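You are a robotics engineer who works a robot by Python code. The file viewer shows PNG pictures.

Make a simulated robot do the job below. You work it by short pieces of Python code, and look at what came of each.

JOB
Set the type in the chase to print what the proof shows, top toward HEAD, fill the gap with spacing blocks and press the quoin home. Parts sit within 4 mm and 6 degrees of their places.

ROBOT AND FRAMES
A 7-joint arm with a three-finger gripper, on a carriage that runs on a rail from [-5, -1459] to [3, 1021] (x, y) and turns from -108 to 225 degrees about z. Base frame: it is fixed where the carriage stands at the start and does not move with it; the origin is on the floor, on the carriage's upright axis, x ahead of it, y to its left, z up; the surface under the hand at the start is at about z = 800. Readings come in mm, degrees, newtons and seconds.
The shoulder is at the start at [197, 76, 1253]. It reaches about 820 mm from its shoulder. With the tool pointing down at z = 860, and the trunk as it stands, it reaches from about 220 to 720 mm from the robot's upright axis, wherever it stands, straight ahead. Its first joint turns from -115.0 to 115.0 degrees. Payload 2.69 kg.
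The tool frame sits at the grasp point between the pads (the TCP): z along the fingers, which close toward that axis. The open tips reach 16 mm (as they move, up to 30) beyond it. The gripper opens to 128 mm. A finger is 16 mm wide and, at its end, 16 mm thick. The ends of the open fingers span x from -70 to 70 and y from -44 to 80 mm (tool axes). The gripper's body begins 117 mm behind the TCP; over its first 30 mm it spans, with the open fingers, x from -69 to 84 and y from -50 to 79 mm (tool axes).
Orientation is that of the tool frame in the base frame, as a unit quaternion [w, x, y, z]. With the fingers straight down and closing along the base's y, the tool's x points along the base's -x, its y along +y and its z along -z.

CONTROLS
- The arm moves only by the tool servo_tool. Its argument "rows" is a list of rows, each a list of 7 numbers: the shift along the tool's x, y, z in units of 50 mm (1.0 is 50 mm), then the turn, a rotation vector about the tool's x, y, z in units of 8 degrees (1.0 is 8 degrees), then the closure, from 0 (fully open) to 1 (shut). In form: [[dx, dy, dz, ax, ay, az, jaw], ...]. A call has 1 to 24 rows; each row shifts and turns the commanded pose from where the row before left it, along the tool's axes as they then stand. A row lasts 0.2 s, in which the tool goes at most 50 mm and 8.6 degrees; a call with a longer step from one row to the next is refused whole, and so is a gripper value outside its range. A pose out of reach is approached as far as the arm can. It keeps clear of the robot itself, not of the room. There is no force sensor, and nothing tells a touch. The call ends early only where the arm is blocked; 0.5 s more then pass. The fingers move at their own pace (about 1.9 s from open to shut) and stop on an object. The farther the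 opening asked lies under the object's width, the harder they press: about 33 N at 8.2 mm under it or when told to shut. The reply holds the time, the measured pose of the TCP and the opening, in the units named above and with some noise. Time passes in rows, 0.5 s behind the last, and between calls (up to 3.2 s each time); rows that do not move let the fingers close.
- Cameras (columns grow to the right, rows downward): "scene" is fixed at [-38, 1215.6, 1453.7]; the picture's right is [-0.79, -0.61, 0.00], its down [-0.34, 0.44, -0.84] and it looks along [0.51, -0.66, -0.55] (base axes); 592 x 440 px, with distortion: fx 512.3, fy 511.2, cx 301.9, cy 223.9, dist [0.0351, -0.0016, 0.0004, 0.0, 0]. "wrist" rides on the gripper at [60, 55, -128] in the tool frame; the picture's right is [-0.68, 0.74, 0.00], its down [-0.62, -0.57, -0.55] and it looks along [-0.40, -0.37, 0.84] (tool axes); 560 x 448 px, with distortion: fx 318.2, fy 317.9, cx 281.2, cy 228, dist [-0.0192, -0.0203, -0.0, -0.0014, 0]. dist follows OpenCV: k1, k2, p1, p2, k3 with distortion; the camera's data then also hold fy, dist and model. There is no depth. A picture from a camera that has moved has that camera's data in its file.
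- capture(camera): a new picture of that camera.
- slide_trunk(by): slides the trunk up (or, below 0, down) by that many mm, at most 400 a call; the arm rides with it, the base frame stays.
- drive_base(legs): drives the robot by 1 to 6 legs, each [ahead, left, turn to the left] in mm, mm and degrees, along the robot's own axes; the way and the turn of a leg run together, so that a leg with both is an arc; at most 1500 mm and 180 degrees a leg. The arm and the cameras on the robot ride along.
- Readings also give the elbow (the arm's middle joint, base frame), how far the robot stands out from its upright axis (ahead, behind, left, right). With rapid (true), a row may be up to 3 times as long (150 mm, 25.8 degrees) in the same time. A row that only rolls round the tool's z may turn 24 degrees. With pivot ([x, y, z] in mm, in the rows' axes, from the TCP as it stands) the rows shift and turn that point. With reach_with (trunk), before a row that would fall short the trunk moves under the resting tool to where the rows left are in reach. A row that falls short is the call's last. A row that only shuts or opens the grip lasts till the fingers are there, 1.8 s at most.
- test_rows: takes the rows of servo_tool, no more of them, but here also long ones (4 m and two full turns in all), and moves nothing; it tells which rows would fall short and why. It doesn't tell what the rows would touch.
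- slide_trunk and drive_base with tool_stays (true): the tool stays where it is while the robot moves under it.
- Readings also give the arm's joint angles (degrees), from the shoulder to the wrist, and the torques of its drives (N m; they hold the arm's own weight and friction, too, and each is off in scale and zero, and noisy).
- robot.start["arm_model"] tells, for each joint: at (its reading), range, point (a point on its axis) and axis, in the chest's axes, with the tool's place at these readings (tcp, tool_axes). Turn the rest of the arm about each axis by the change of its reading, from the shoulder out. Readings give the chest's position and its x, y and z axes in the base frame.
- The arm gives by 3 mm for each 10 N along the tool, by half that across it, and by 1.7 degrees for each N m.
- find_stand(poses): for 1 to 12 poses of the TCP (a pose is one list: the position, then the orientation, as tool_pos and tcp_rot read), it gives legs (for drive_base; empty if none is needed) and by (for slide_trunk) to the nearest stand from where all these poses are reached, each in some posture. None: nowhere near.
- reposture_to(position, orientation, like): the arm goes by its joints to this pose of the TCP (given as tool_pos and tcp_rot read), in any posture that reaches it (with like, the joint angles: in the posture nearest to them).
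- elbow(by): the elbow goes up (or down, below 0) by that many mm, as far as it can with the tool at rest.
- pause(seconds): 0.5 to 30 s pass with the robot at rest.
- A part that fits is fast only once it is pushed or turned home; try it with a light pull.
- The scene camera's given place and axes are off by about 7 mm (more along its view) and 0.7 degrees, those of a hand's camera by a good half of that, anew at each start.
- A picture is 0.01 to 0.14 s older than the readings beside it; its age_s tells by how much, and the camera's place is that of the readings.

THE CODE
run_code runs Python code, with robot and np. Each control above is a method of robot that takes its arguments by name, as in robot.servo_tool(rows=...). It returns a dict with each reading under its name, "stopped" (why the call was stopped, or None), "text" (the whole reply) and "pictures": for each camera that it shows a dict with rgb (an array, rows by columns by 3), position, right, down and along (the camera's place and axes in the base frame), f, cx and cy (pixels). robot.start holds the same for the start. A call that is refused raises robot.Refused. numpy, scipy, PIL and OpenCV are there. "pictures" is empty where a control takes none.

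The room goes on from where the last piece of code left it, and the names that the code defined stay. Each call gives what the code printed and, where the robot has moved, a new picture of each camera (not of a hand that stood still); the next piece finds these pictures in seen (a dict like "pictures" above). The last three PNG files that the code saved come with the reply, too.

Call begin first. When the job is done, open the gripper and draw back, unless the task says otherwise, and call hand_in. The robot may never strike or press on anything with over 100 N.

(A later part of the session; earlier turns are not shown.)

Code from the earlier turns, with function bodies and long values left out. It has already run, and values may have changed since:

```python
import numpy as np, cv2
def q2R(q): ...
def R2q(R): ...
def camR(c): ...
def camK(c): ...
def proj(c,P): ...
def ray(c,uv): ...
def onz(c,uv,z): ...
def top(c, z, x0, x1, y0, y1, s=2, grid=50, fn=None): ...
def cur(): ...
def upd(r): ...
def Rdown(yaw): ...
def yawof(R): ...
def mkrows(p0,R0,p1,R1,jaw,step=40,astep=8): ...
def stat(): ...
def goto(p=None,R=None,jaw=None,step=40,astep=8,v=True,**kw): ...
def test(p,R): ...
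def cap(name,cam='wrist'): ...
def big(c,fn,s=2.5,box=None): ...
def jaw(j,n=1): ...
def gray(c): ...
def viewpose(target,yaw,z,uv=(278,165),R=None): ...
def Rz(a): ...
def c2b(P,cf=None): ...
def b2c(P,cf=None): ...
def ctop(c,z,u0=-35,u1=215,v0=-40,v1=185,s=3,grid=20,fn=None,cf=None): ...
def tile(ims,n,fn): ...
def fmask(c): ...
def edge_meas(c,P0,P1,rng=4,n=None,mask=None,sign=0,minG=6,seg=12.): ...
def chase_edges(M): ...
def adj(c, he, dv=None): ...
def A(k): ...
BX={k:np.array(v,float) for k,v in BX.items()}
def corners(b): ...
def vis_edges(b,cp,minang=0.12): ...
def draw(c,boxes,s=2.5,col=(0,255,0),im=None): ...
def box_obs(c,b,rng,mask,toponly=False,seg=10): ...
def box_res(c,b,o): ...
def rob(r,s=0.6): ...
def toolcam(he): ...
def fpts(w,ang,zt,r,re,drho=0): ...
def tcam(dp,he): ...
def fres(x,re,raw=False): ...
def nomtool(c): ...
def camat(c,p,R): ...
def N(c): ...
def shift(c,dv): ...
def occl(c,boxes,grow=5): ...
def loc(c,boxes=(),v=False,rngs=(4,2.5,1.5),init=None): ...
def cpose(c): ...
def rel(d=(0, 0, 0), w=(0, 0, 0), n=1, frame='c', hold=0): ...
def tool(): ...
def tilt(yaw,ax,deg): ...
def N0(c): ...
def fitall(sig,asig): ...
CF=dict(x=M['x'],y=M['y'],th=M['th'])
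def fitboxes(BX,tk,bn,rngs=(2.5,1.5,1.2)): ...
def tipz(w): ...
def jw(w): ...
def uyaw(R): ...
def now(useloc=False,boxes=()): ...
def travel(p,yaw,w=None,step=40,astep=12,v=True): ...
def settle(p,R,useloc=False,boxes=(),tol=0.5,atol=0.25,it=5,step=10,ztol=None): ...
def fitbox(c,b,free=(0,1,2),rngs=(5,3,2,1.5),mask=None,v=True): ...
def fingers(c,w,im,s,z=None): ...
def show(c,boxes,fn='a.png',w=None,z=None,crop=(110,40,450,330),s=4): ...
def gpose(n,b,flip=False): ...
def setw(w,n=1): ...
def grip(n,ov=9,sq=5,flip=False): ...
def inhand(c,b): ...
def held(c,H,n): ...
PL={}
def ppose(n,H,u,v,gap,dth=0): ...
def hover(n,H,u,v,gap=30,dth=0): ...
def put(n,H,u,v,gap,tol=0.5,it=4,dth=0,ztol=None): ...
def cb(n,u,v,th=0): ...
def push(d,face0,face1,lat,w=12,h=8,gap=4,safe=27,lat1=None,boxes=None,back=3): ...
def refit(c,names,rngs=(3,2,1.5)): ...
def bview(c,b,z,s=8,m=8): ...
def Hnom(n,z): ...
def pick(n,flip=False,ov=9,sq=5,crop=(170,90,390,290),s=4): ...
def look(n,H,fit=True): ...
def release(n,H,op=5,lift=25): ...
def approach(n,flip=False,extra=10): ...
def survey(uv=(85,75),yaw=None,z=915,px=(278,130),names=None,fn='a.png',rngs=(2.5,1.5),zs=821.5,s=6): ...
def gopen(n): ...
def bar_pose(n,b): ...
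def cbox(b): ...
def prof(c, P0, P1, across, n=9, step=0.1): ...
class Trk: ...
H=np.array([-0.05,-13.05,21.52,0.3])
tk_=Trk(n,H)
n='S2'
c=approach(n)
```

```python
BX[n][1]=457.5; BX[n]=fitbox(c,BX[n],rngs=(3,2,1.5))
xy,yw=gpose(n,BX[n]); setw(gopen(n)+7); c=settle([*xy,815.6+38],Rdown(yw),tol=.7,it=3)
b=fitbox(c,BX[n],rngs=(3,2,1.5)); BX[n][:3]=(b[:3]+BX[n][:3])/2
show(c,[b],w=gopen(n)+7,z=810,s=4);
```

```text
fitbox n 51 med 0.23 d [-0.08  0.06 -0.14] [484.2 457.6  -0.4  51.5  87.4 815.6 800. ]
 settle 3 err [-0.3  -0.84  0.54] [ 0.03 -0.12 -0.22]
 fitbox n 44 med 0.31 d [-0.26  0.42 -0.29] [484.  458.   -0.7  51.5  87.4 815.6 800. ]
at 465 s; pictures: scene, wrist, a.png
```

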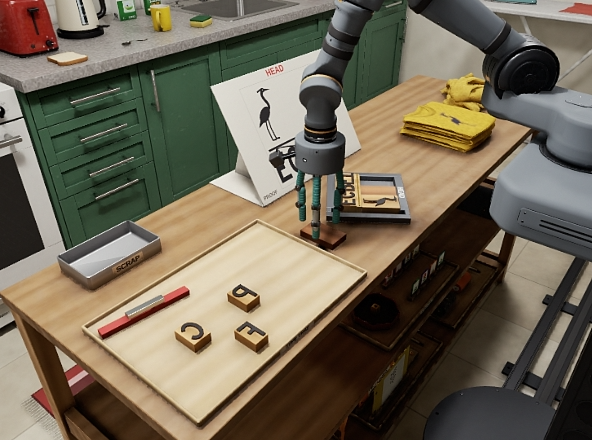

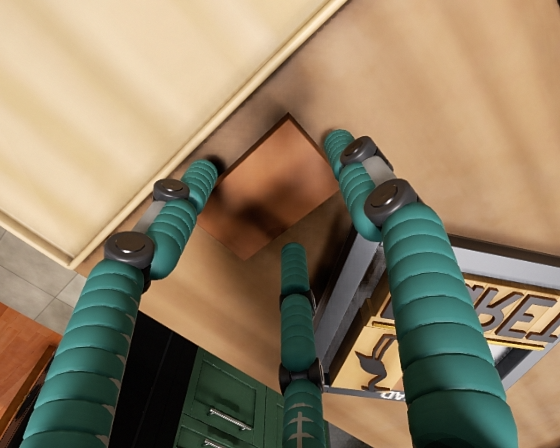

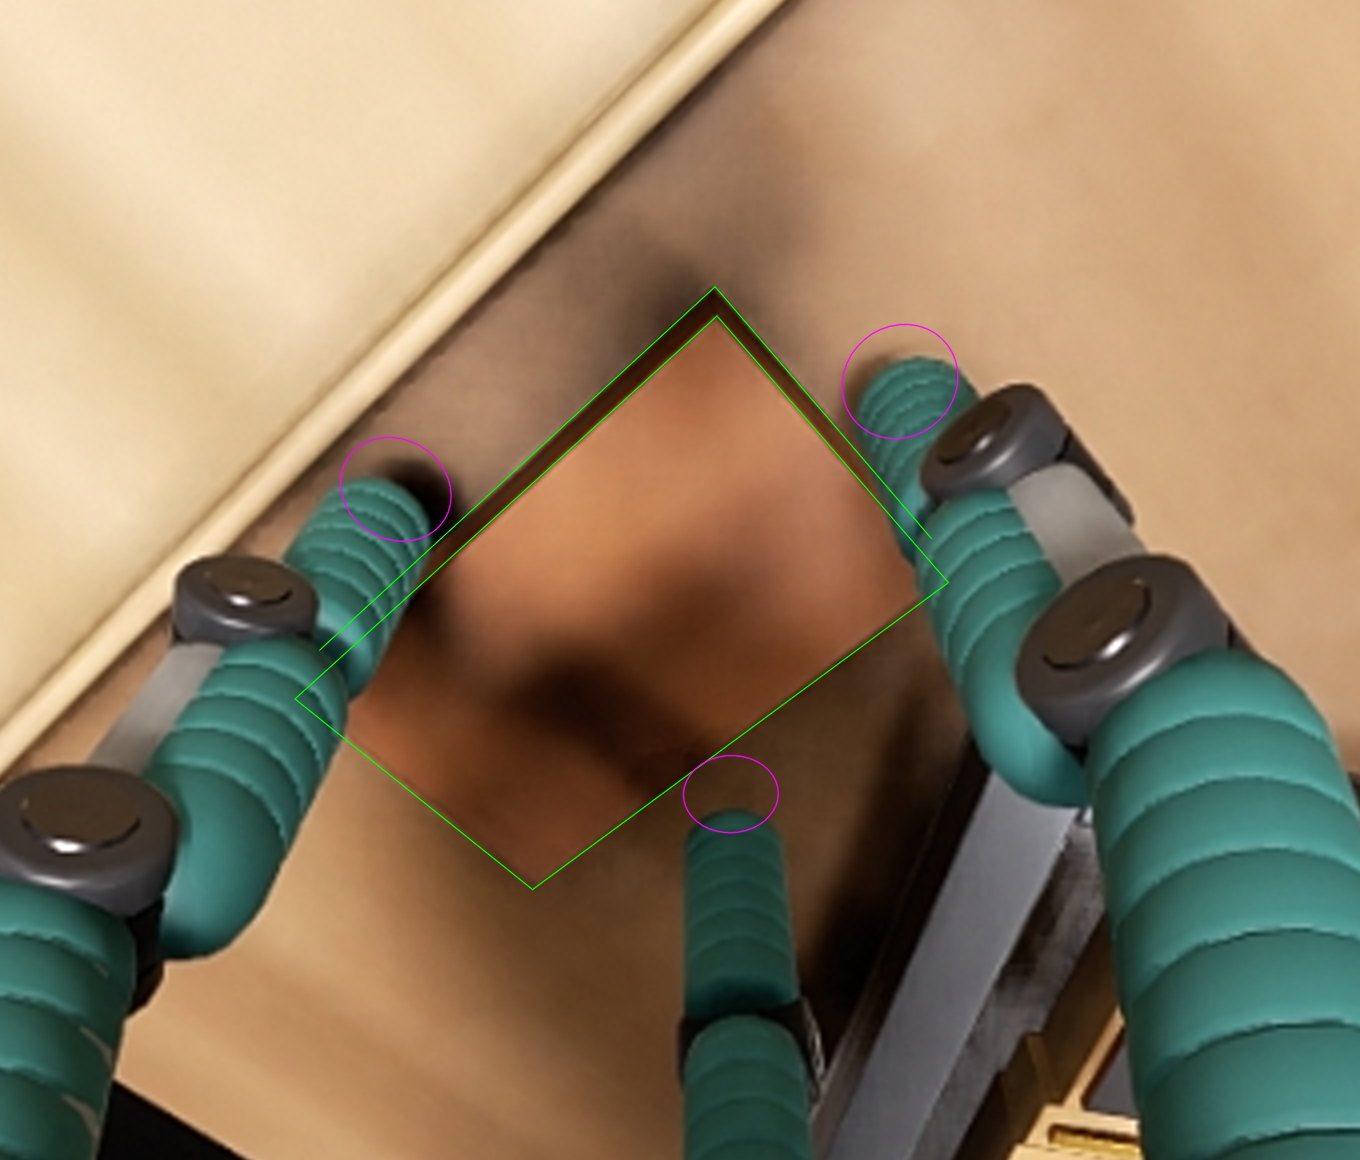

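```python
H=pick(n,ov=7,crop=(130,50,430,330),s=3)
c,b=hover(n,H,27.6,108,gap=28)
b2=fitbox(c,b,free=(0,1,2,3,4),rngs=(2.5,1.5,1.2)); print(inhand(c,b2).round(2)); show(c,[b2],s=5,crop=(150,70,400,320));
```

```text
settle 2 err [-1.22 -0.79  0.8 ] [ 0.04 -0.12  0.11]
 settle 4 err [-0.34  0.23  0.16] [ 0.15 -0.11  0.03]
width 60.9 expected 61.9 [0.13, -0.49, -13.05, -2.56, -0.04, 0.01, 0.03]
60.9
 fitbox n 31 med 0.25 d [-0.62  0.13  0.39] [485.4 457.3  -0.3  51.5  87.4 856.1 840.5]
in hand [  0.12 -13.35  22.8    0.39] nominal [  0.   -12.73  22.8    0.  ]
t 479.3 pos [493.9 182.2 913.7] yaw 124.6 zax [ 0.001 -0.003 -1.   ] w 60.9 J [50.1, -51.5, 34.8, 117.8, -8.2, 31.6, -130.8] base [1.4, 294.2, -0.1]
 loc n 75 med 0.22 dv [ 0.6   0.45 -0.77 -0.04 -0.    0.15]
 in hand fit [  0.41 -12.52  22.8   -0.45]
 chase [ 25.88 108.36   0.02   0.13  51.63  64.66 152.06  28.89] w 60.9
 fitbox n 33 med 0.35 d [ 0.66 -0.16 -0.23 -0.49 -1.01] [508.2 186.6 214.8  51.   86.4 846.4 830.8]
[  0.51 -13.18  22.8   -0.23]
at 480 s; pictures: scene, wrist, b.png, a.png
```

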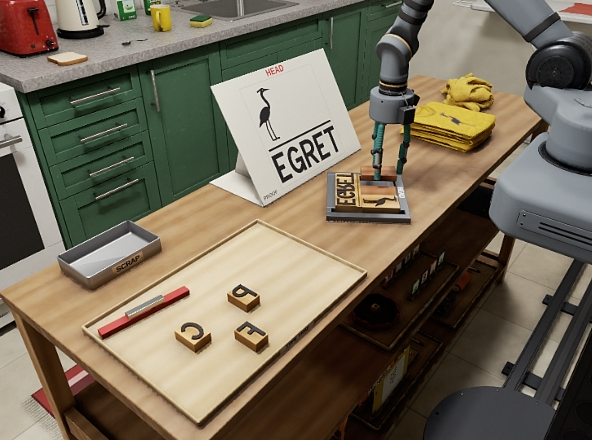

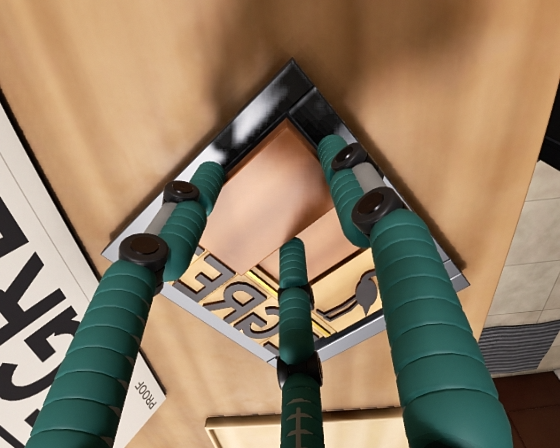

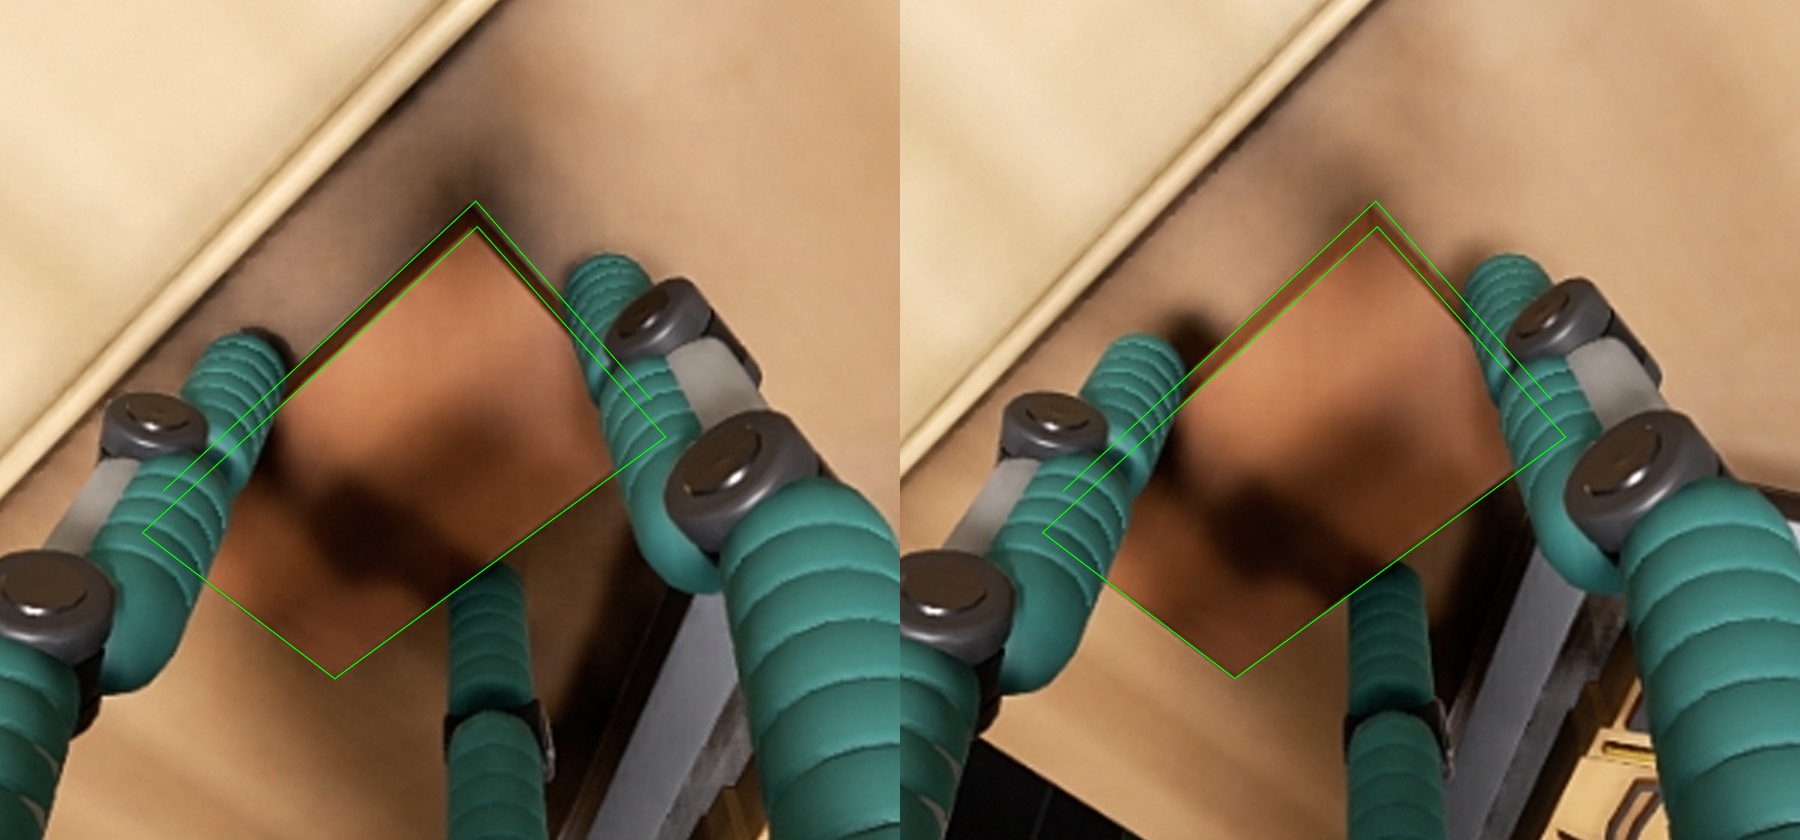

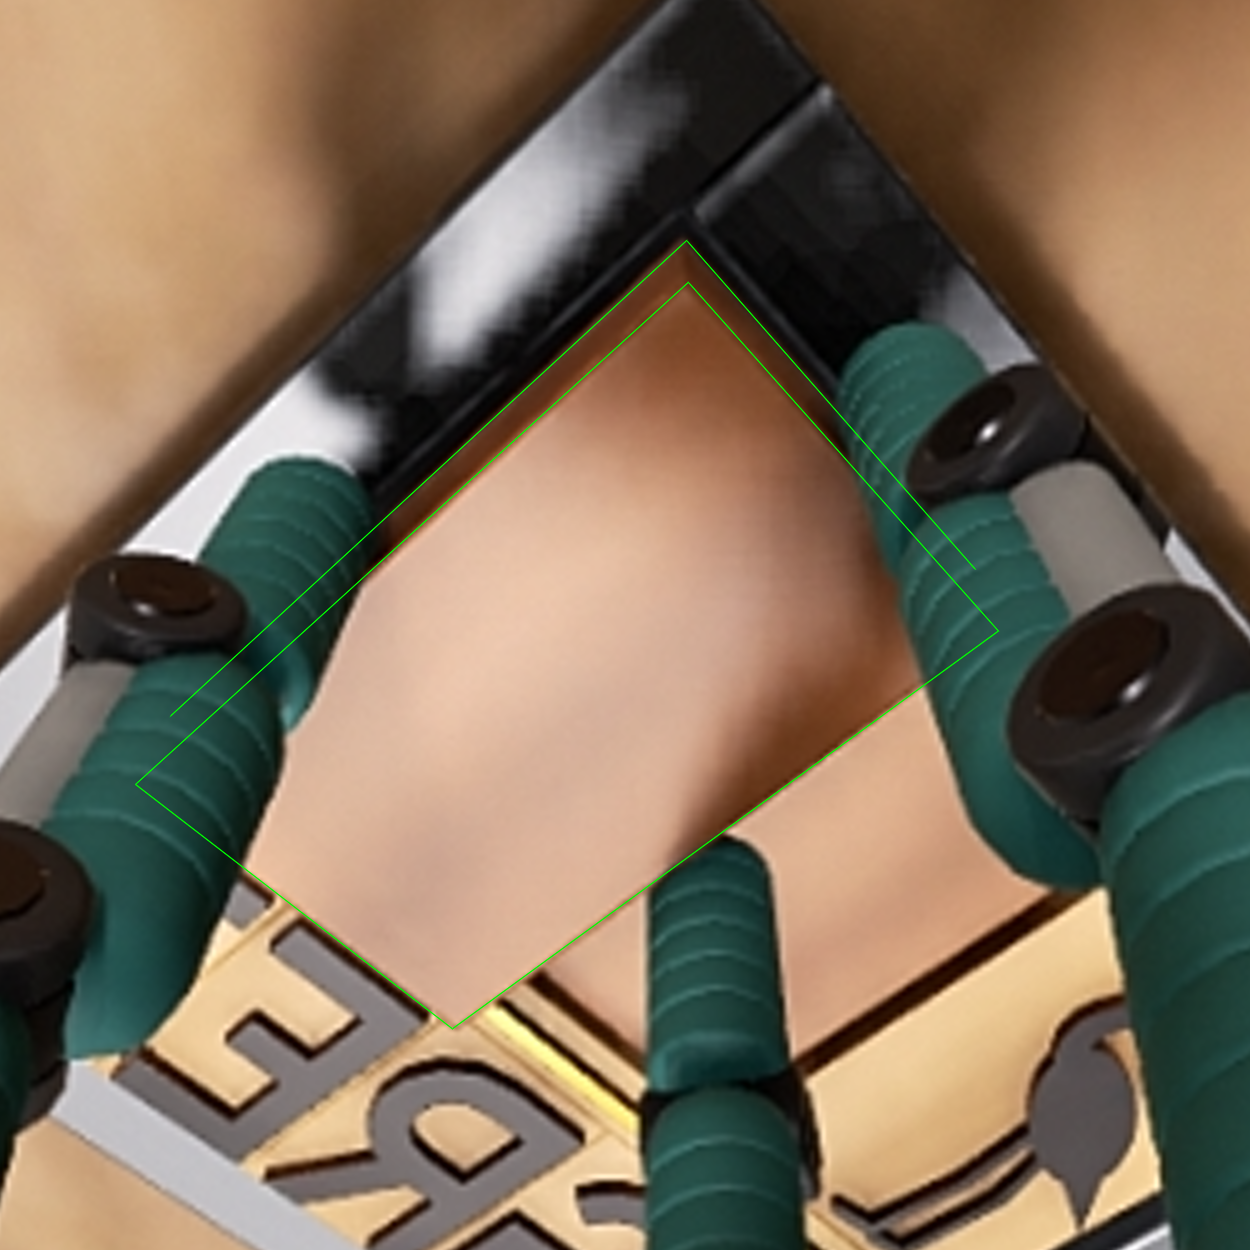

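```python
b2=fitbox(c,b,free=(0,1,2,'z'),rngs=(2.5,1.5,1.2)); h2=inhand(c,b2); print(h2.round(2))
H=np.array([0.1,-13.1,(22.8+h2[2])/2,0.0])
tk_=Trk(n,H); tk_.meas()
for g in [25,22,19,17.5]: tk_.go(27.4,108,g)
tk_.go(27.4,106.5,17.2); tk_.go(27.4,105.2,17,add=False)
for g in [15,13,11]:
    m=tk_.go(27.4,105.3,g,add=False)
    if m[2]-g>2.0: print('lag'); break
c=tk_.c; b=held(c,H,n); b2=fitbox(c,b,rngs=(2,1.5,1.2)); print(inhand(c,b2).round(2)); show(c,[b],s=5,crop=(150,70,400,320));
```

```text
fitbox n 33 med 0.41 d [ 0.91  0.76 -0.15 -1.6 ] [508.5 187.5 214.8  51.5  87.4 844.8 829.2]
[ -0.1  -13.91  24.4   -0.15]
cmd [ 27.4 108.   25. ] meas [ 28.33 106.35  24.84  -0.07   0.16   0.16] tq [0.15, -0.3, -12.45, -2.1, 0.06, -0.02, 0.04] w 60.9
cmd [ 27.4 108.   22. ] meas [ 28.4  107.67  22.26  -0.01   0.1    0.06] tq [0.36, -0.77, -12.45, -2.31, -0.05, 0.01, 0.05] w 60.9
cmd [ 27.4 108.   19. ] meas [ 28.49 108.15  19.61  -0.     0.13   0.12] tq [0.19, -0.21, -12.32, -2.42, 0.0, -0.02, 0.05] w 60.9
cmd [ 27.4 108.   17.5] meas [ 27.78 107.61  17.39   0.01   0.04   0.06] tq [-0.4, 0.12, -12.36, -2.13, -0.03, 0.02, 0.06] w 60.9
cmd [ 27.4 106.5  17.2] meas [ 27.72 106.3   16.59   0.05   0.17   0.1 ] tq [0.15, -0.27, -13.08, -2.5, 0.07, -0.03, -0.03] w 60.9
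cmd [ 27.4 105.2  17. ] meas [ 27.78 105.78  16.58   0.06   0.17   0.04] tq [-0.27, -0.45, -12.6, -2.84, 0.02, -0.21, -0.04] w 60.9
cmd [ 27.4 105.3  15. ] meas [ 27.84 105.74  14.68   0.03   0.17  -0.1 ] tq [-0.58, -0.79, -13.22, -3.21, 0.06, -0.66, -0.05] w 60.4
cmd [ 27.4 105.3  13. ] meas [ 27.81 105.49  13.81   0.01   0.11  -0.03] tq [-0.69, -1.06, -13.05, -3.17, 0.11, -0.73, -0.06] w 60.4
cmd [ 27.4 105.3  11. ] meas [ 27.81 105.54  12.23   0.05   0.12  -0.05] tq [-0.79, -1.2, -13.14, -3.13, 0.1, -0.73, -0.1] w 60.4
 fitbox n 32 med 0.26 d [ 0.82  0.36 -0.52] [509.6 190.3 214.4  51.5  87.4 829.7 814.1]
[  0.27 -13.98  23.6   -0.52]
at 487 s; pictures: scene, wrist, a.png
```

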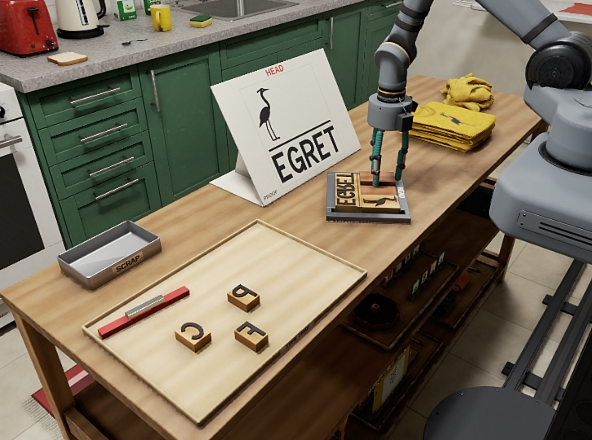

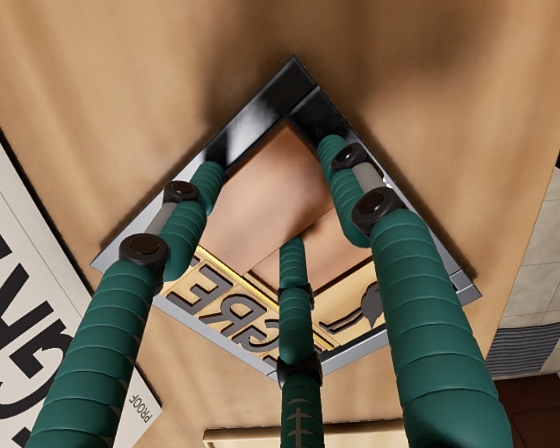

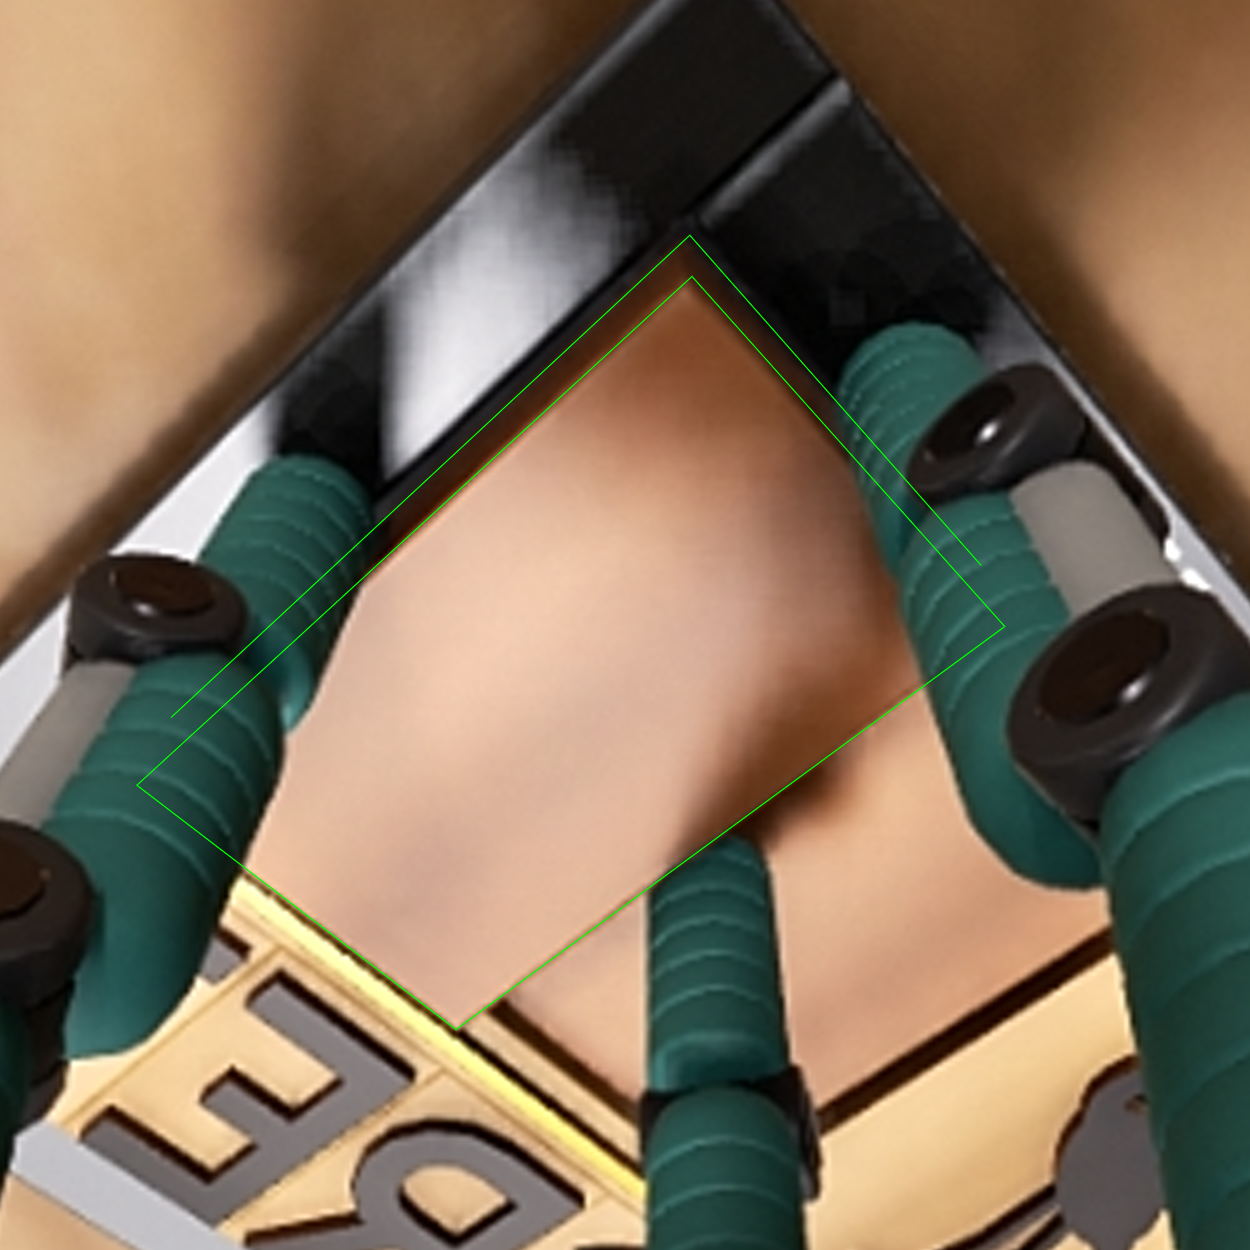

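```python
ok=True
for g in [9.5,7.2]:
    m=tk_.go(27.3,106.1,g,add=False)
    if m[2]-g>2.2: print('lag'); ok=False; break
if ok:
    c=release(n,H,op=5); b=fitbox(c,PL[n],free=(0,1,2,'z'),rngs=(2,1.5)); show(c,[PL[n]],s=4,crop=(110,40,450,330),fn='b.png')
    c=survey(uv=(88,80),yaw=CF['th']-42.5,z=960,px=(278,130),names=['Hn','Ru','S1','S2'],zs=821.4,rngs=(2,1.5))
```

```text
cmd [ 27.3 106.1   9.5] meas [ 28.4  105.74  10.69  -0.01   0.24   0.05] tq [-0.2, -0.77, -12.58, -2.07, -0.05, -0.12, 0.02] w 60.7
cmd [ 27.3 106.1   7.2] meas [ 28.63 105.71   7.8   -0.03   0.12   0.16] tq [0.05, -0.34, -12.83, -2.49, 0.01, -0.03, 0.07] w 60.7
 opened 67.8
 fitbox n 37 med 0.32 d [0.05 0.89 0.58] [508.  191.3 215.7  51.5  87.4 817.5 801.9]
S2 [ 29.33 105.36   0.7    3.58  55.08  61.67 149.06   0.  ]
 fitbox n 37 med 0.3 d [-0.05 -0.42 -0.1   0.98] [508.  190.9 215.6  51.5  87.4 818.5 802.9]
Hn [136.04 105.28   0.24 107.29 164.79  61.33 149.23   0.  ]
Ru [ 81.75  55.75   0.02   1.15 162.35  49.95  61.55   0.  ]
S1 [ 81.39 103.64   0.22  55.64 107.14  59.94 147.34   0.  ]
S2 [ 28.55 103.7   -0.09   2.8   54.3   60.   147.4    0.  ]
at 494 s; pictures: scene, wrist, b.png, a.png
```

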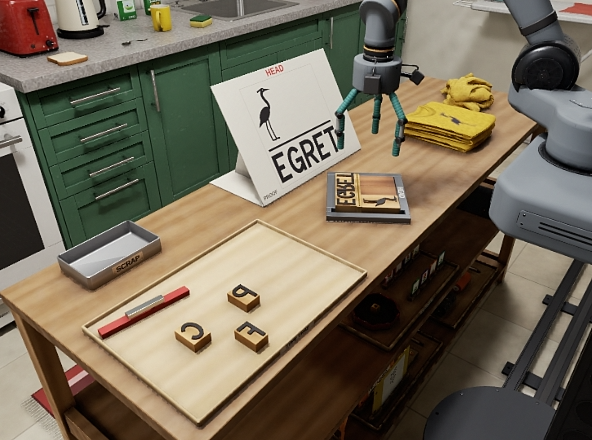

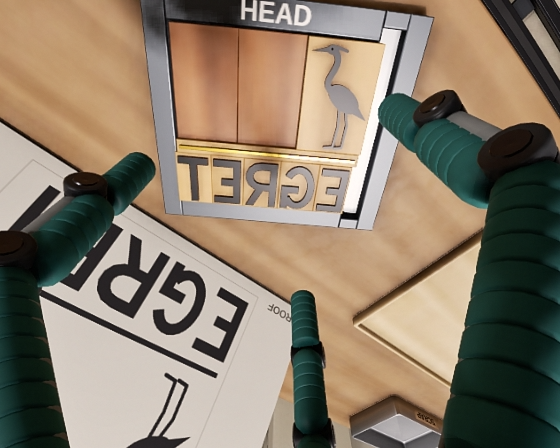

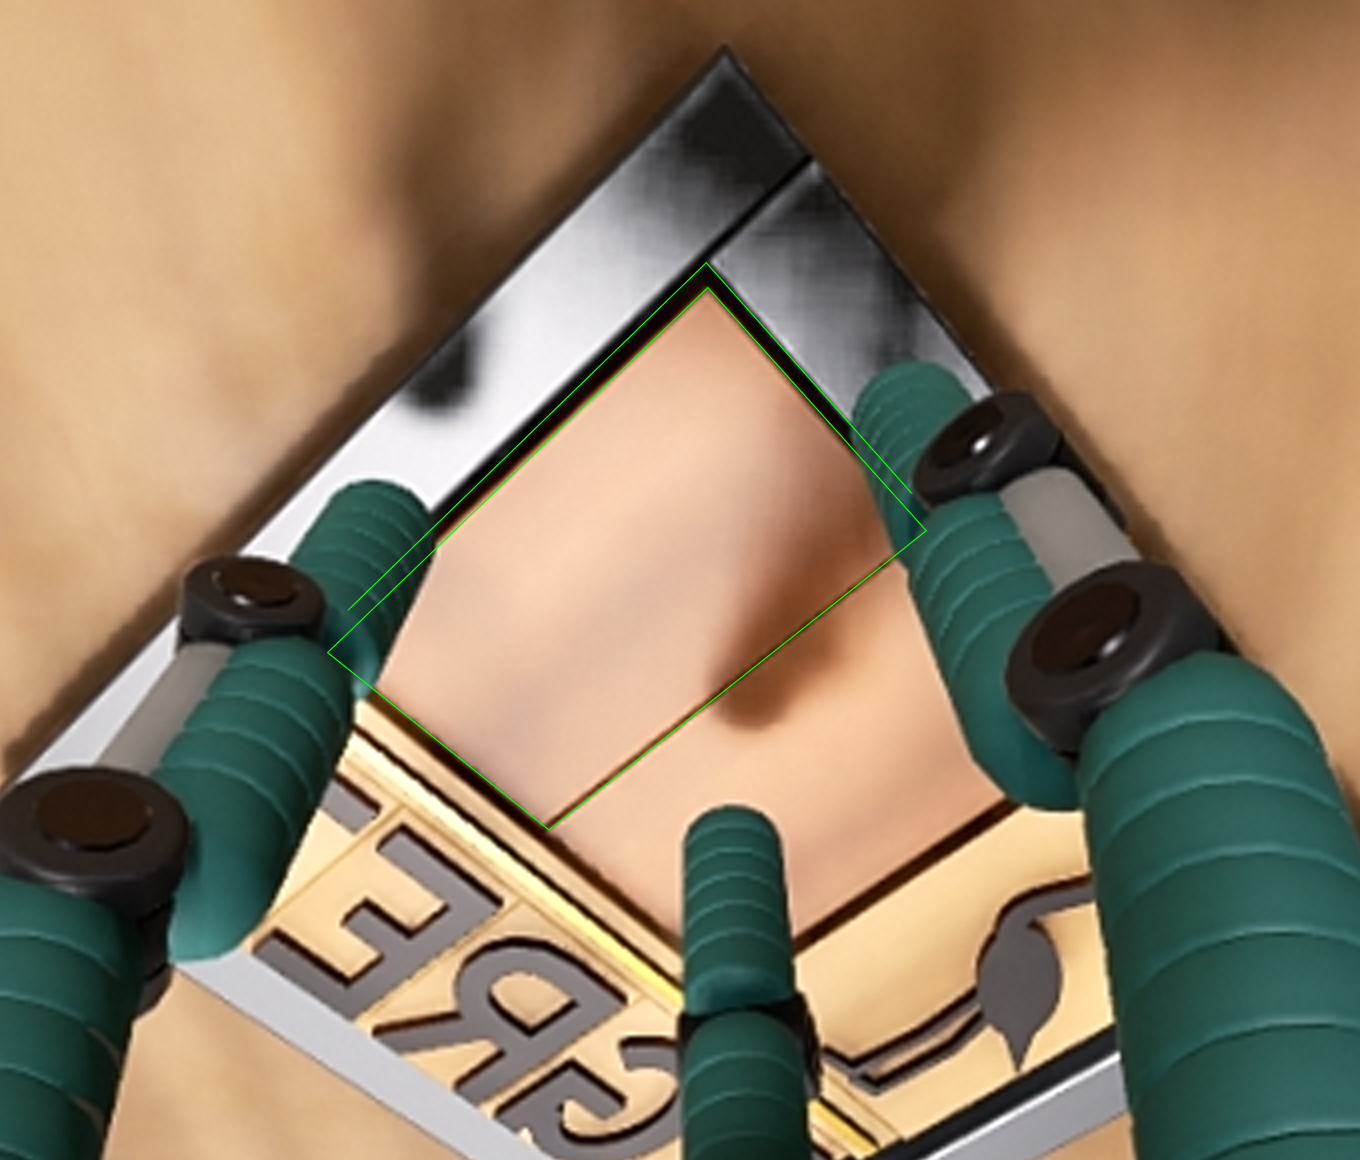

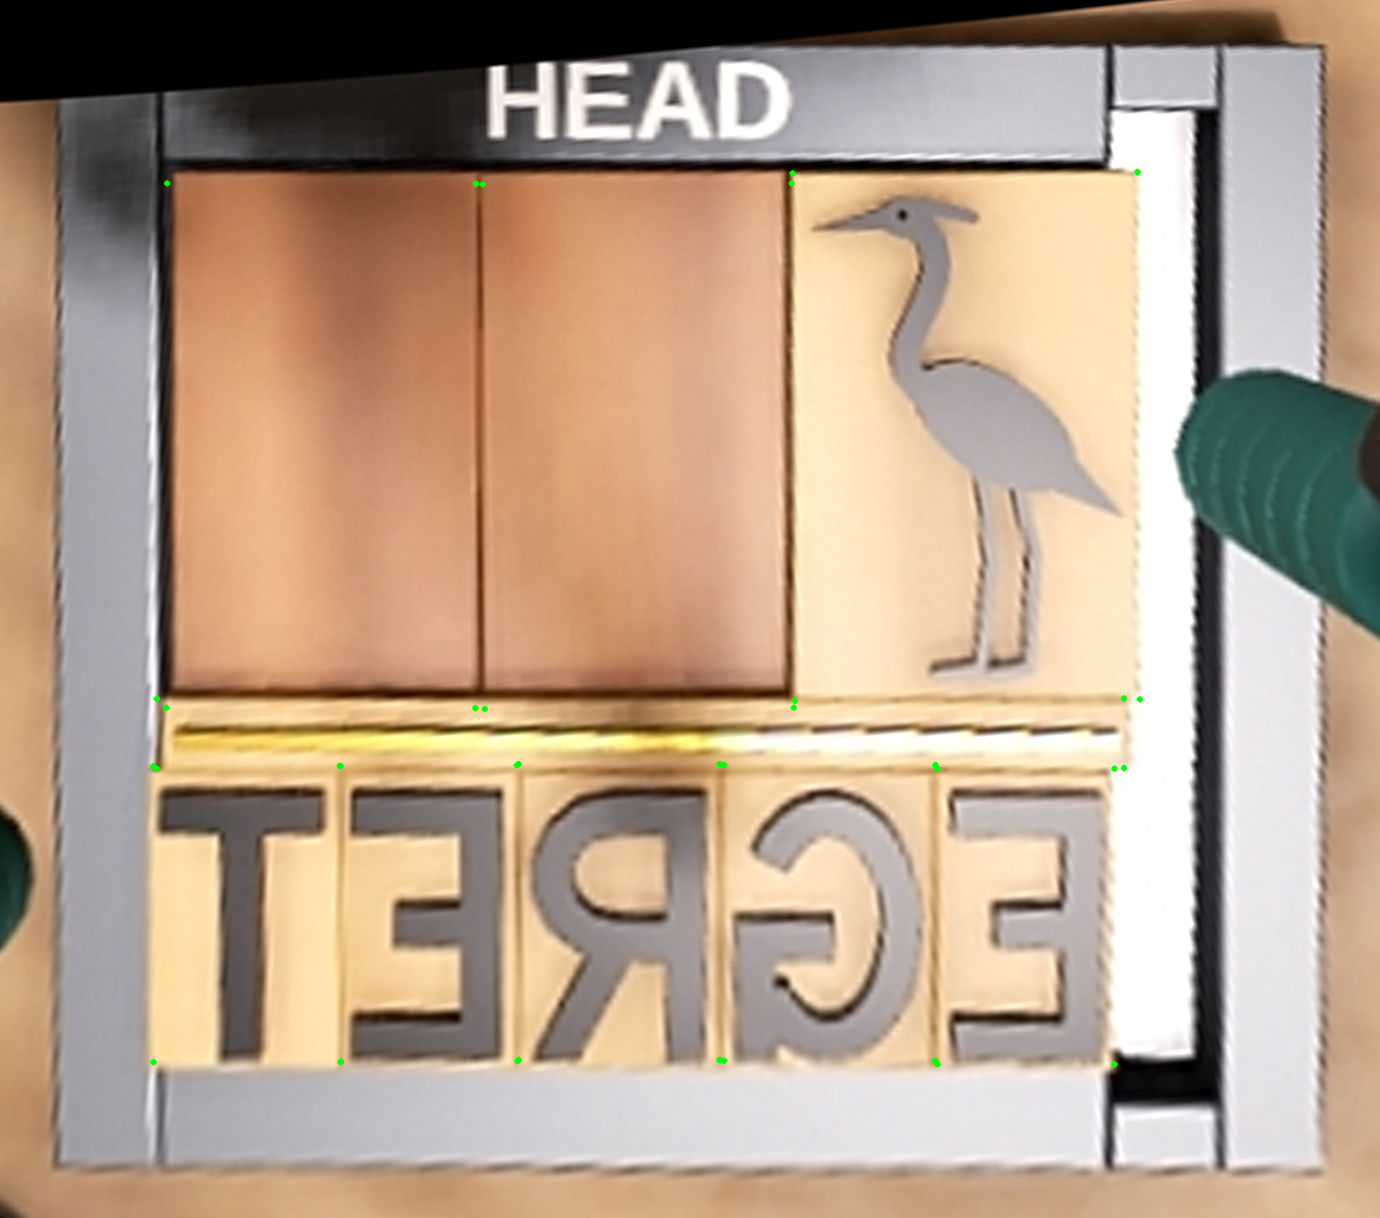

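```python
PL['S1']=cb('S1',81,105.4); PL['S2']=cb('S2',29.2,105.4); PL['Ru']=cb('Ru',82.5,55.7,-90)
c=push('-u',164.6,160.2,105,w=20,h=15.4,gap=4)
PL['Hn']=cb('Hn',132.3,105.3); PL['S1']=cb('S1',77.8,105.4); PL['S2']=cb('S2',26.3,105.4)
c=push('-u',163.0,160.2,71.3,w=20,h=15.4,gap=4)
PL['Ru']=cb('Ru',80.8,55.7,-90)
c=survey(uv=(150,78),yaw=CF['th']-132.5,z=915,px=(278,110),names=[],zs=821.4); print(b2c(c['position']))
```

```text
settle 2 err [0.33 0.41 0.13] [0.09 0.26 0.28]
 settle 3 err [-0.62 -0.37 -0.41] [ 0.04  0.24 -0.19]
 settle 1 err [ 0.68  0.25 -0.36] [ 0.14  0.27 -0.24]
pusher face at 160.47 target 160.2 lat 105.4 h 14.7 [0.47, 0.13, -11.49, -0.71, 0.09, -0.14, -0.04] 20.1
 settle 2 err [-0.03 -1.02  0.21] [ 0.15  0.22 -0.12]
 settle 3 err [ 1.06  0.29 -0.32] [ 0.06  0.25 -0.19]
pusher face at 160.92 target 160.2 lat 70.6 h 15.8 [0.16, -0.03, -11.08, -1.69, -0.04, 0.02, 0.05] 20.1
[[ 203.78106675   77.267098   1046.89003912]]
at 515 s; pictures: scene, wrist, a.png
```

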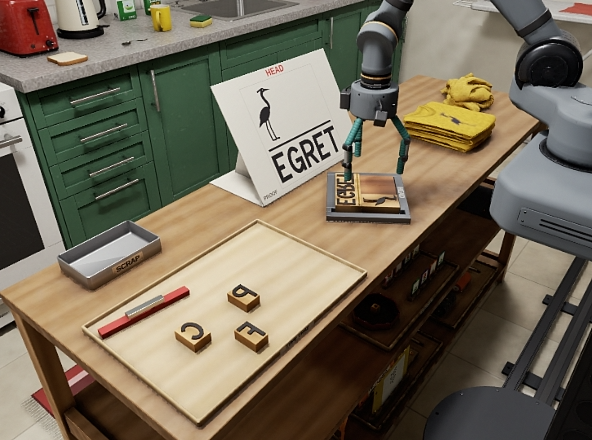

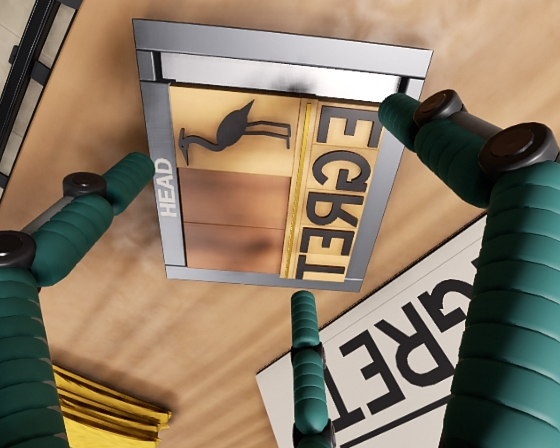

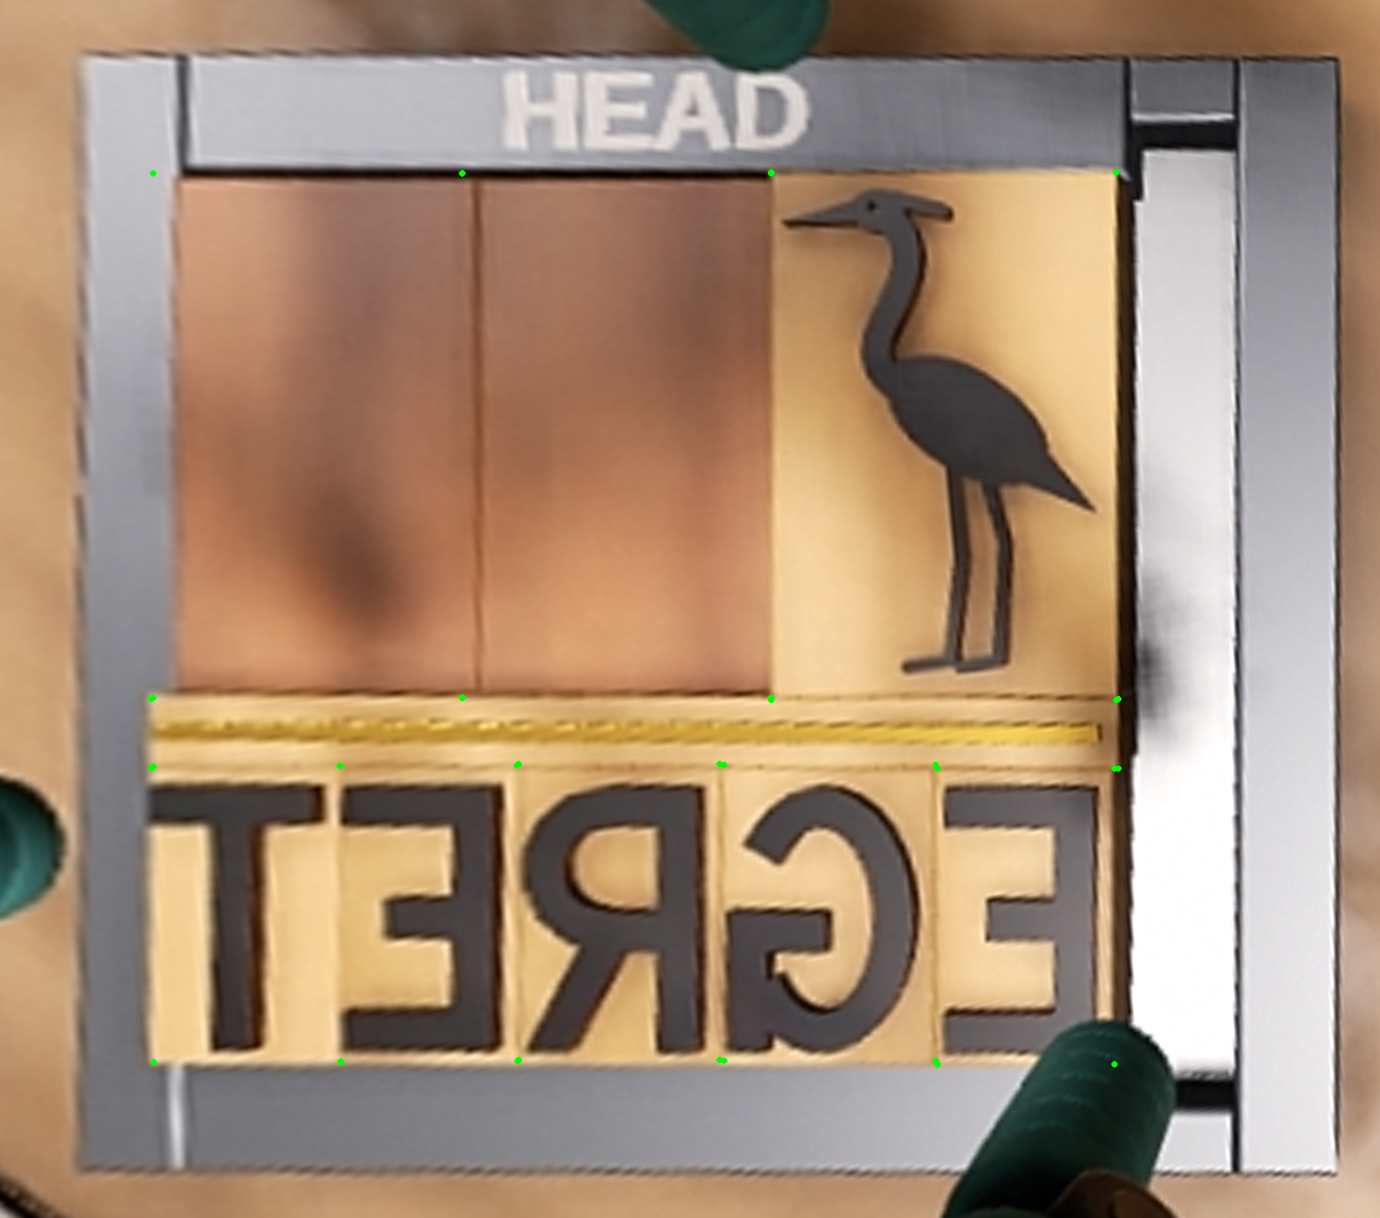

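```python
c=now(); travel([*c['p'][:2],940],uyaw(c['R']),v=False)
r=upd(robot.drive_base(legs=[[0,200,0]])); stat()
Q0=[588,850,815]
V=[(32.9,900,(278,75)),(32.9,900,(278,230)),(-57.1,900,(278,200)),(-147.1,900,(278,210)),(122.9,905,(278,210))]
ims=[]
for i,(yw,z,uv) in enumerate(V):
    p,R=viewpose(Q0,yw,z,uv=uv); print(p.round(0))
    travel([*p[:2],z+15],yw,v=False); travel(p,yw); rel(hold=2)
    c=cap('q%d'%i); c['mask']=fmask(c); ims.append(cv2.resize(c['rgb'][0:330,90:470],None,fx=2.2,fy=2.2,interpolation=cv2.INTER_CUBIC))
tile(ims[:4],2,'a.png'); tile(ims[4:],1,'b.png')
```

```text
t 517.5 pos [482.7 483.9 940.4] yaw -7.5 zax [-0.002  0.    -1.   ] w 127.9 J [38.5, -54.7, 28.9, 122.4, -8.3, 33.4, 15.0] base [1.0, 495.3, 0.2]
[640. 843. 900.]
t 521.0 pos [642.1 843.1 899.3] yaw 32.9 zax [ 0.001  0.004 -1.   ] w 127.9 J [-23.4, -9.7, 76.4, 28.4, -26.2, 89.3, -26.0] base [1.0, 495.8, 0.1]
[529. 863. 900.]
t 523.6 pos [529.  862.5 900. ] yaw 32.9 zax [-0.006  0.    -1.   ] w 127.9 J [-5.1, -43.2, 59.0, 66.5, -17.0, 64.2, -2.2] base [1.0, 495.8, 0.1]
[596. 882. 900.]
t 528.0 pos [596.  882.6 899.5] yaw -57.1 zax [ 0.001 -0.003 -1.   ] w 127.9 J [-21.3, -19.2, 69.7, 42.6, -23.0, 80.0, 74.9] base [1.0, 495.8, 0.1]
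[629. 840. 900.]
t 532.2 pos [630.7 841.1 901.1] yaw -147.1 zax [ 0.004 -0.005 -1.   ] w 127.9 J [-22.1, -12.1, 70.3, 41.0, -23.5, 81.3, 158.2] base [1.0, 495.8, 0.1]
[578. 806. 905.]
t 541.2 pos [578.3 805.7 903.1] yaw 122.6 zax [-0.004 -0.003 -1.   ] w 127.9 J [-3.2, -36.6, 58.4, 67.3, -17.3, 64.0, -100.0] base [1.0, 495.8, 0.1]
at 542 s; pictures: scene, wrist, a.png, b.png
```

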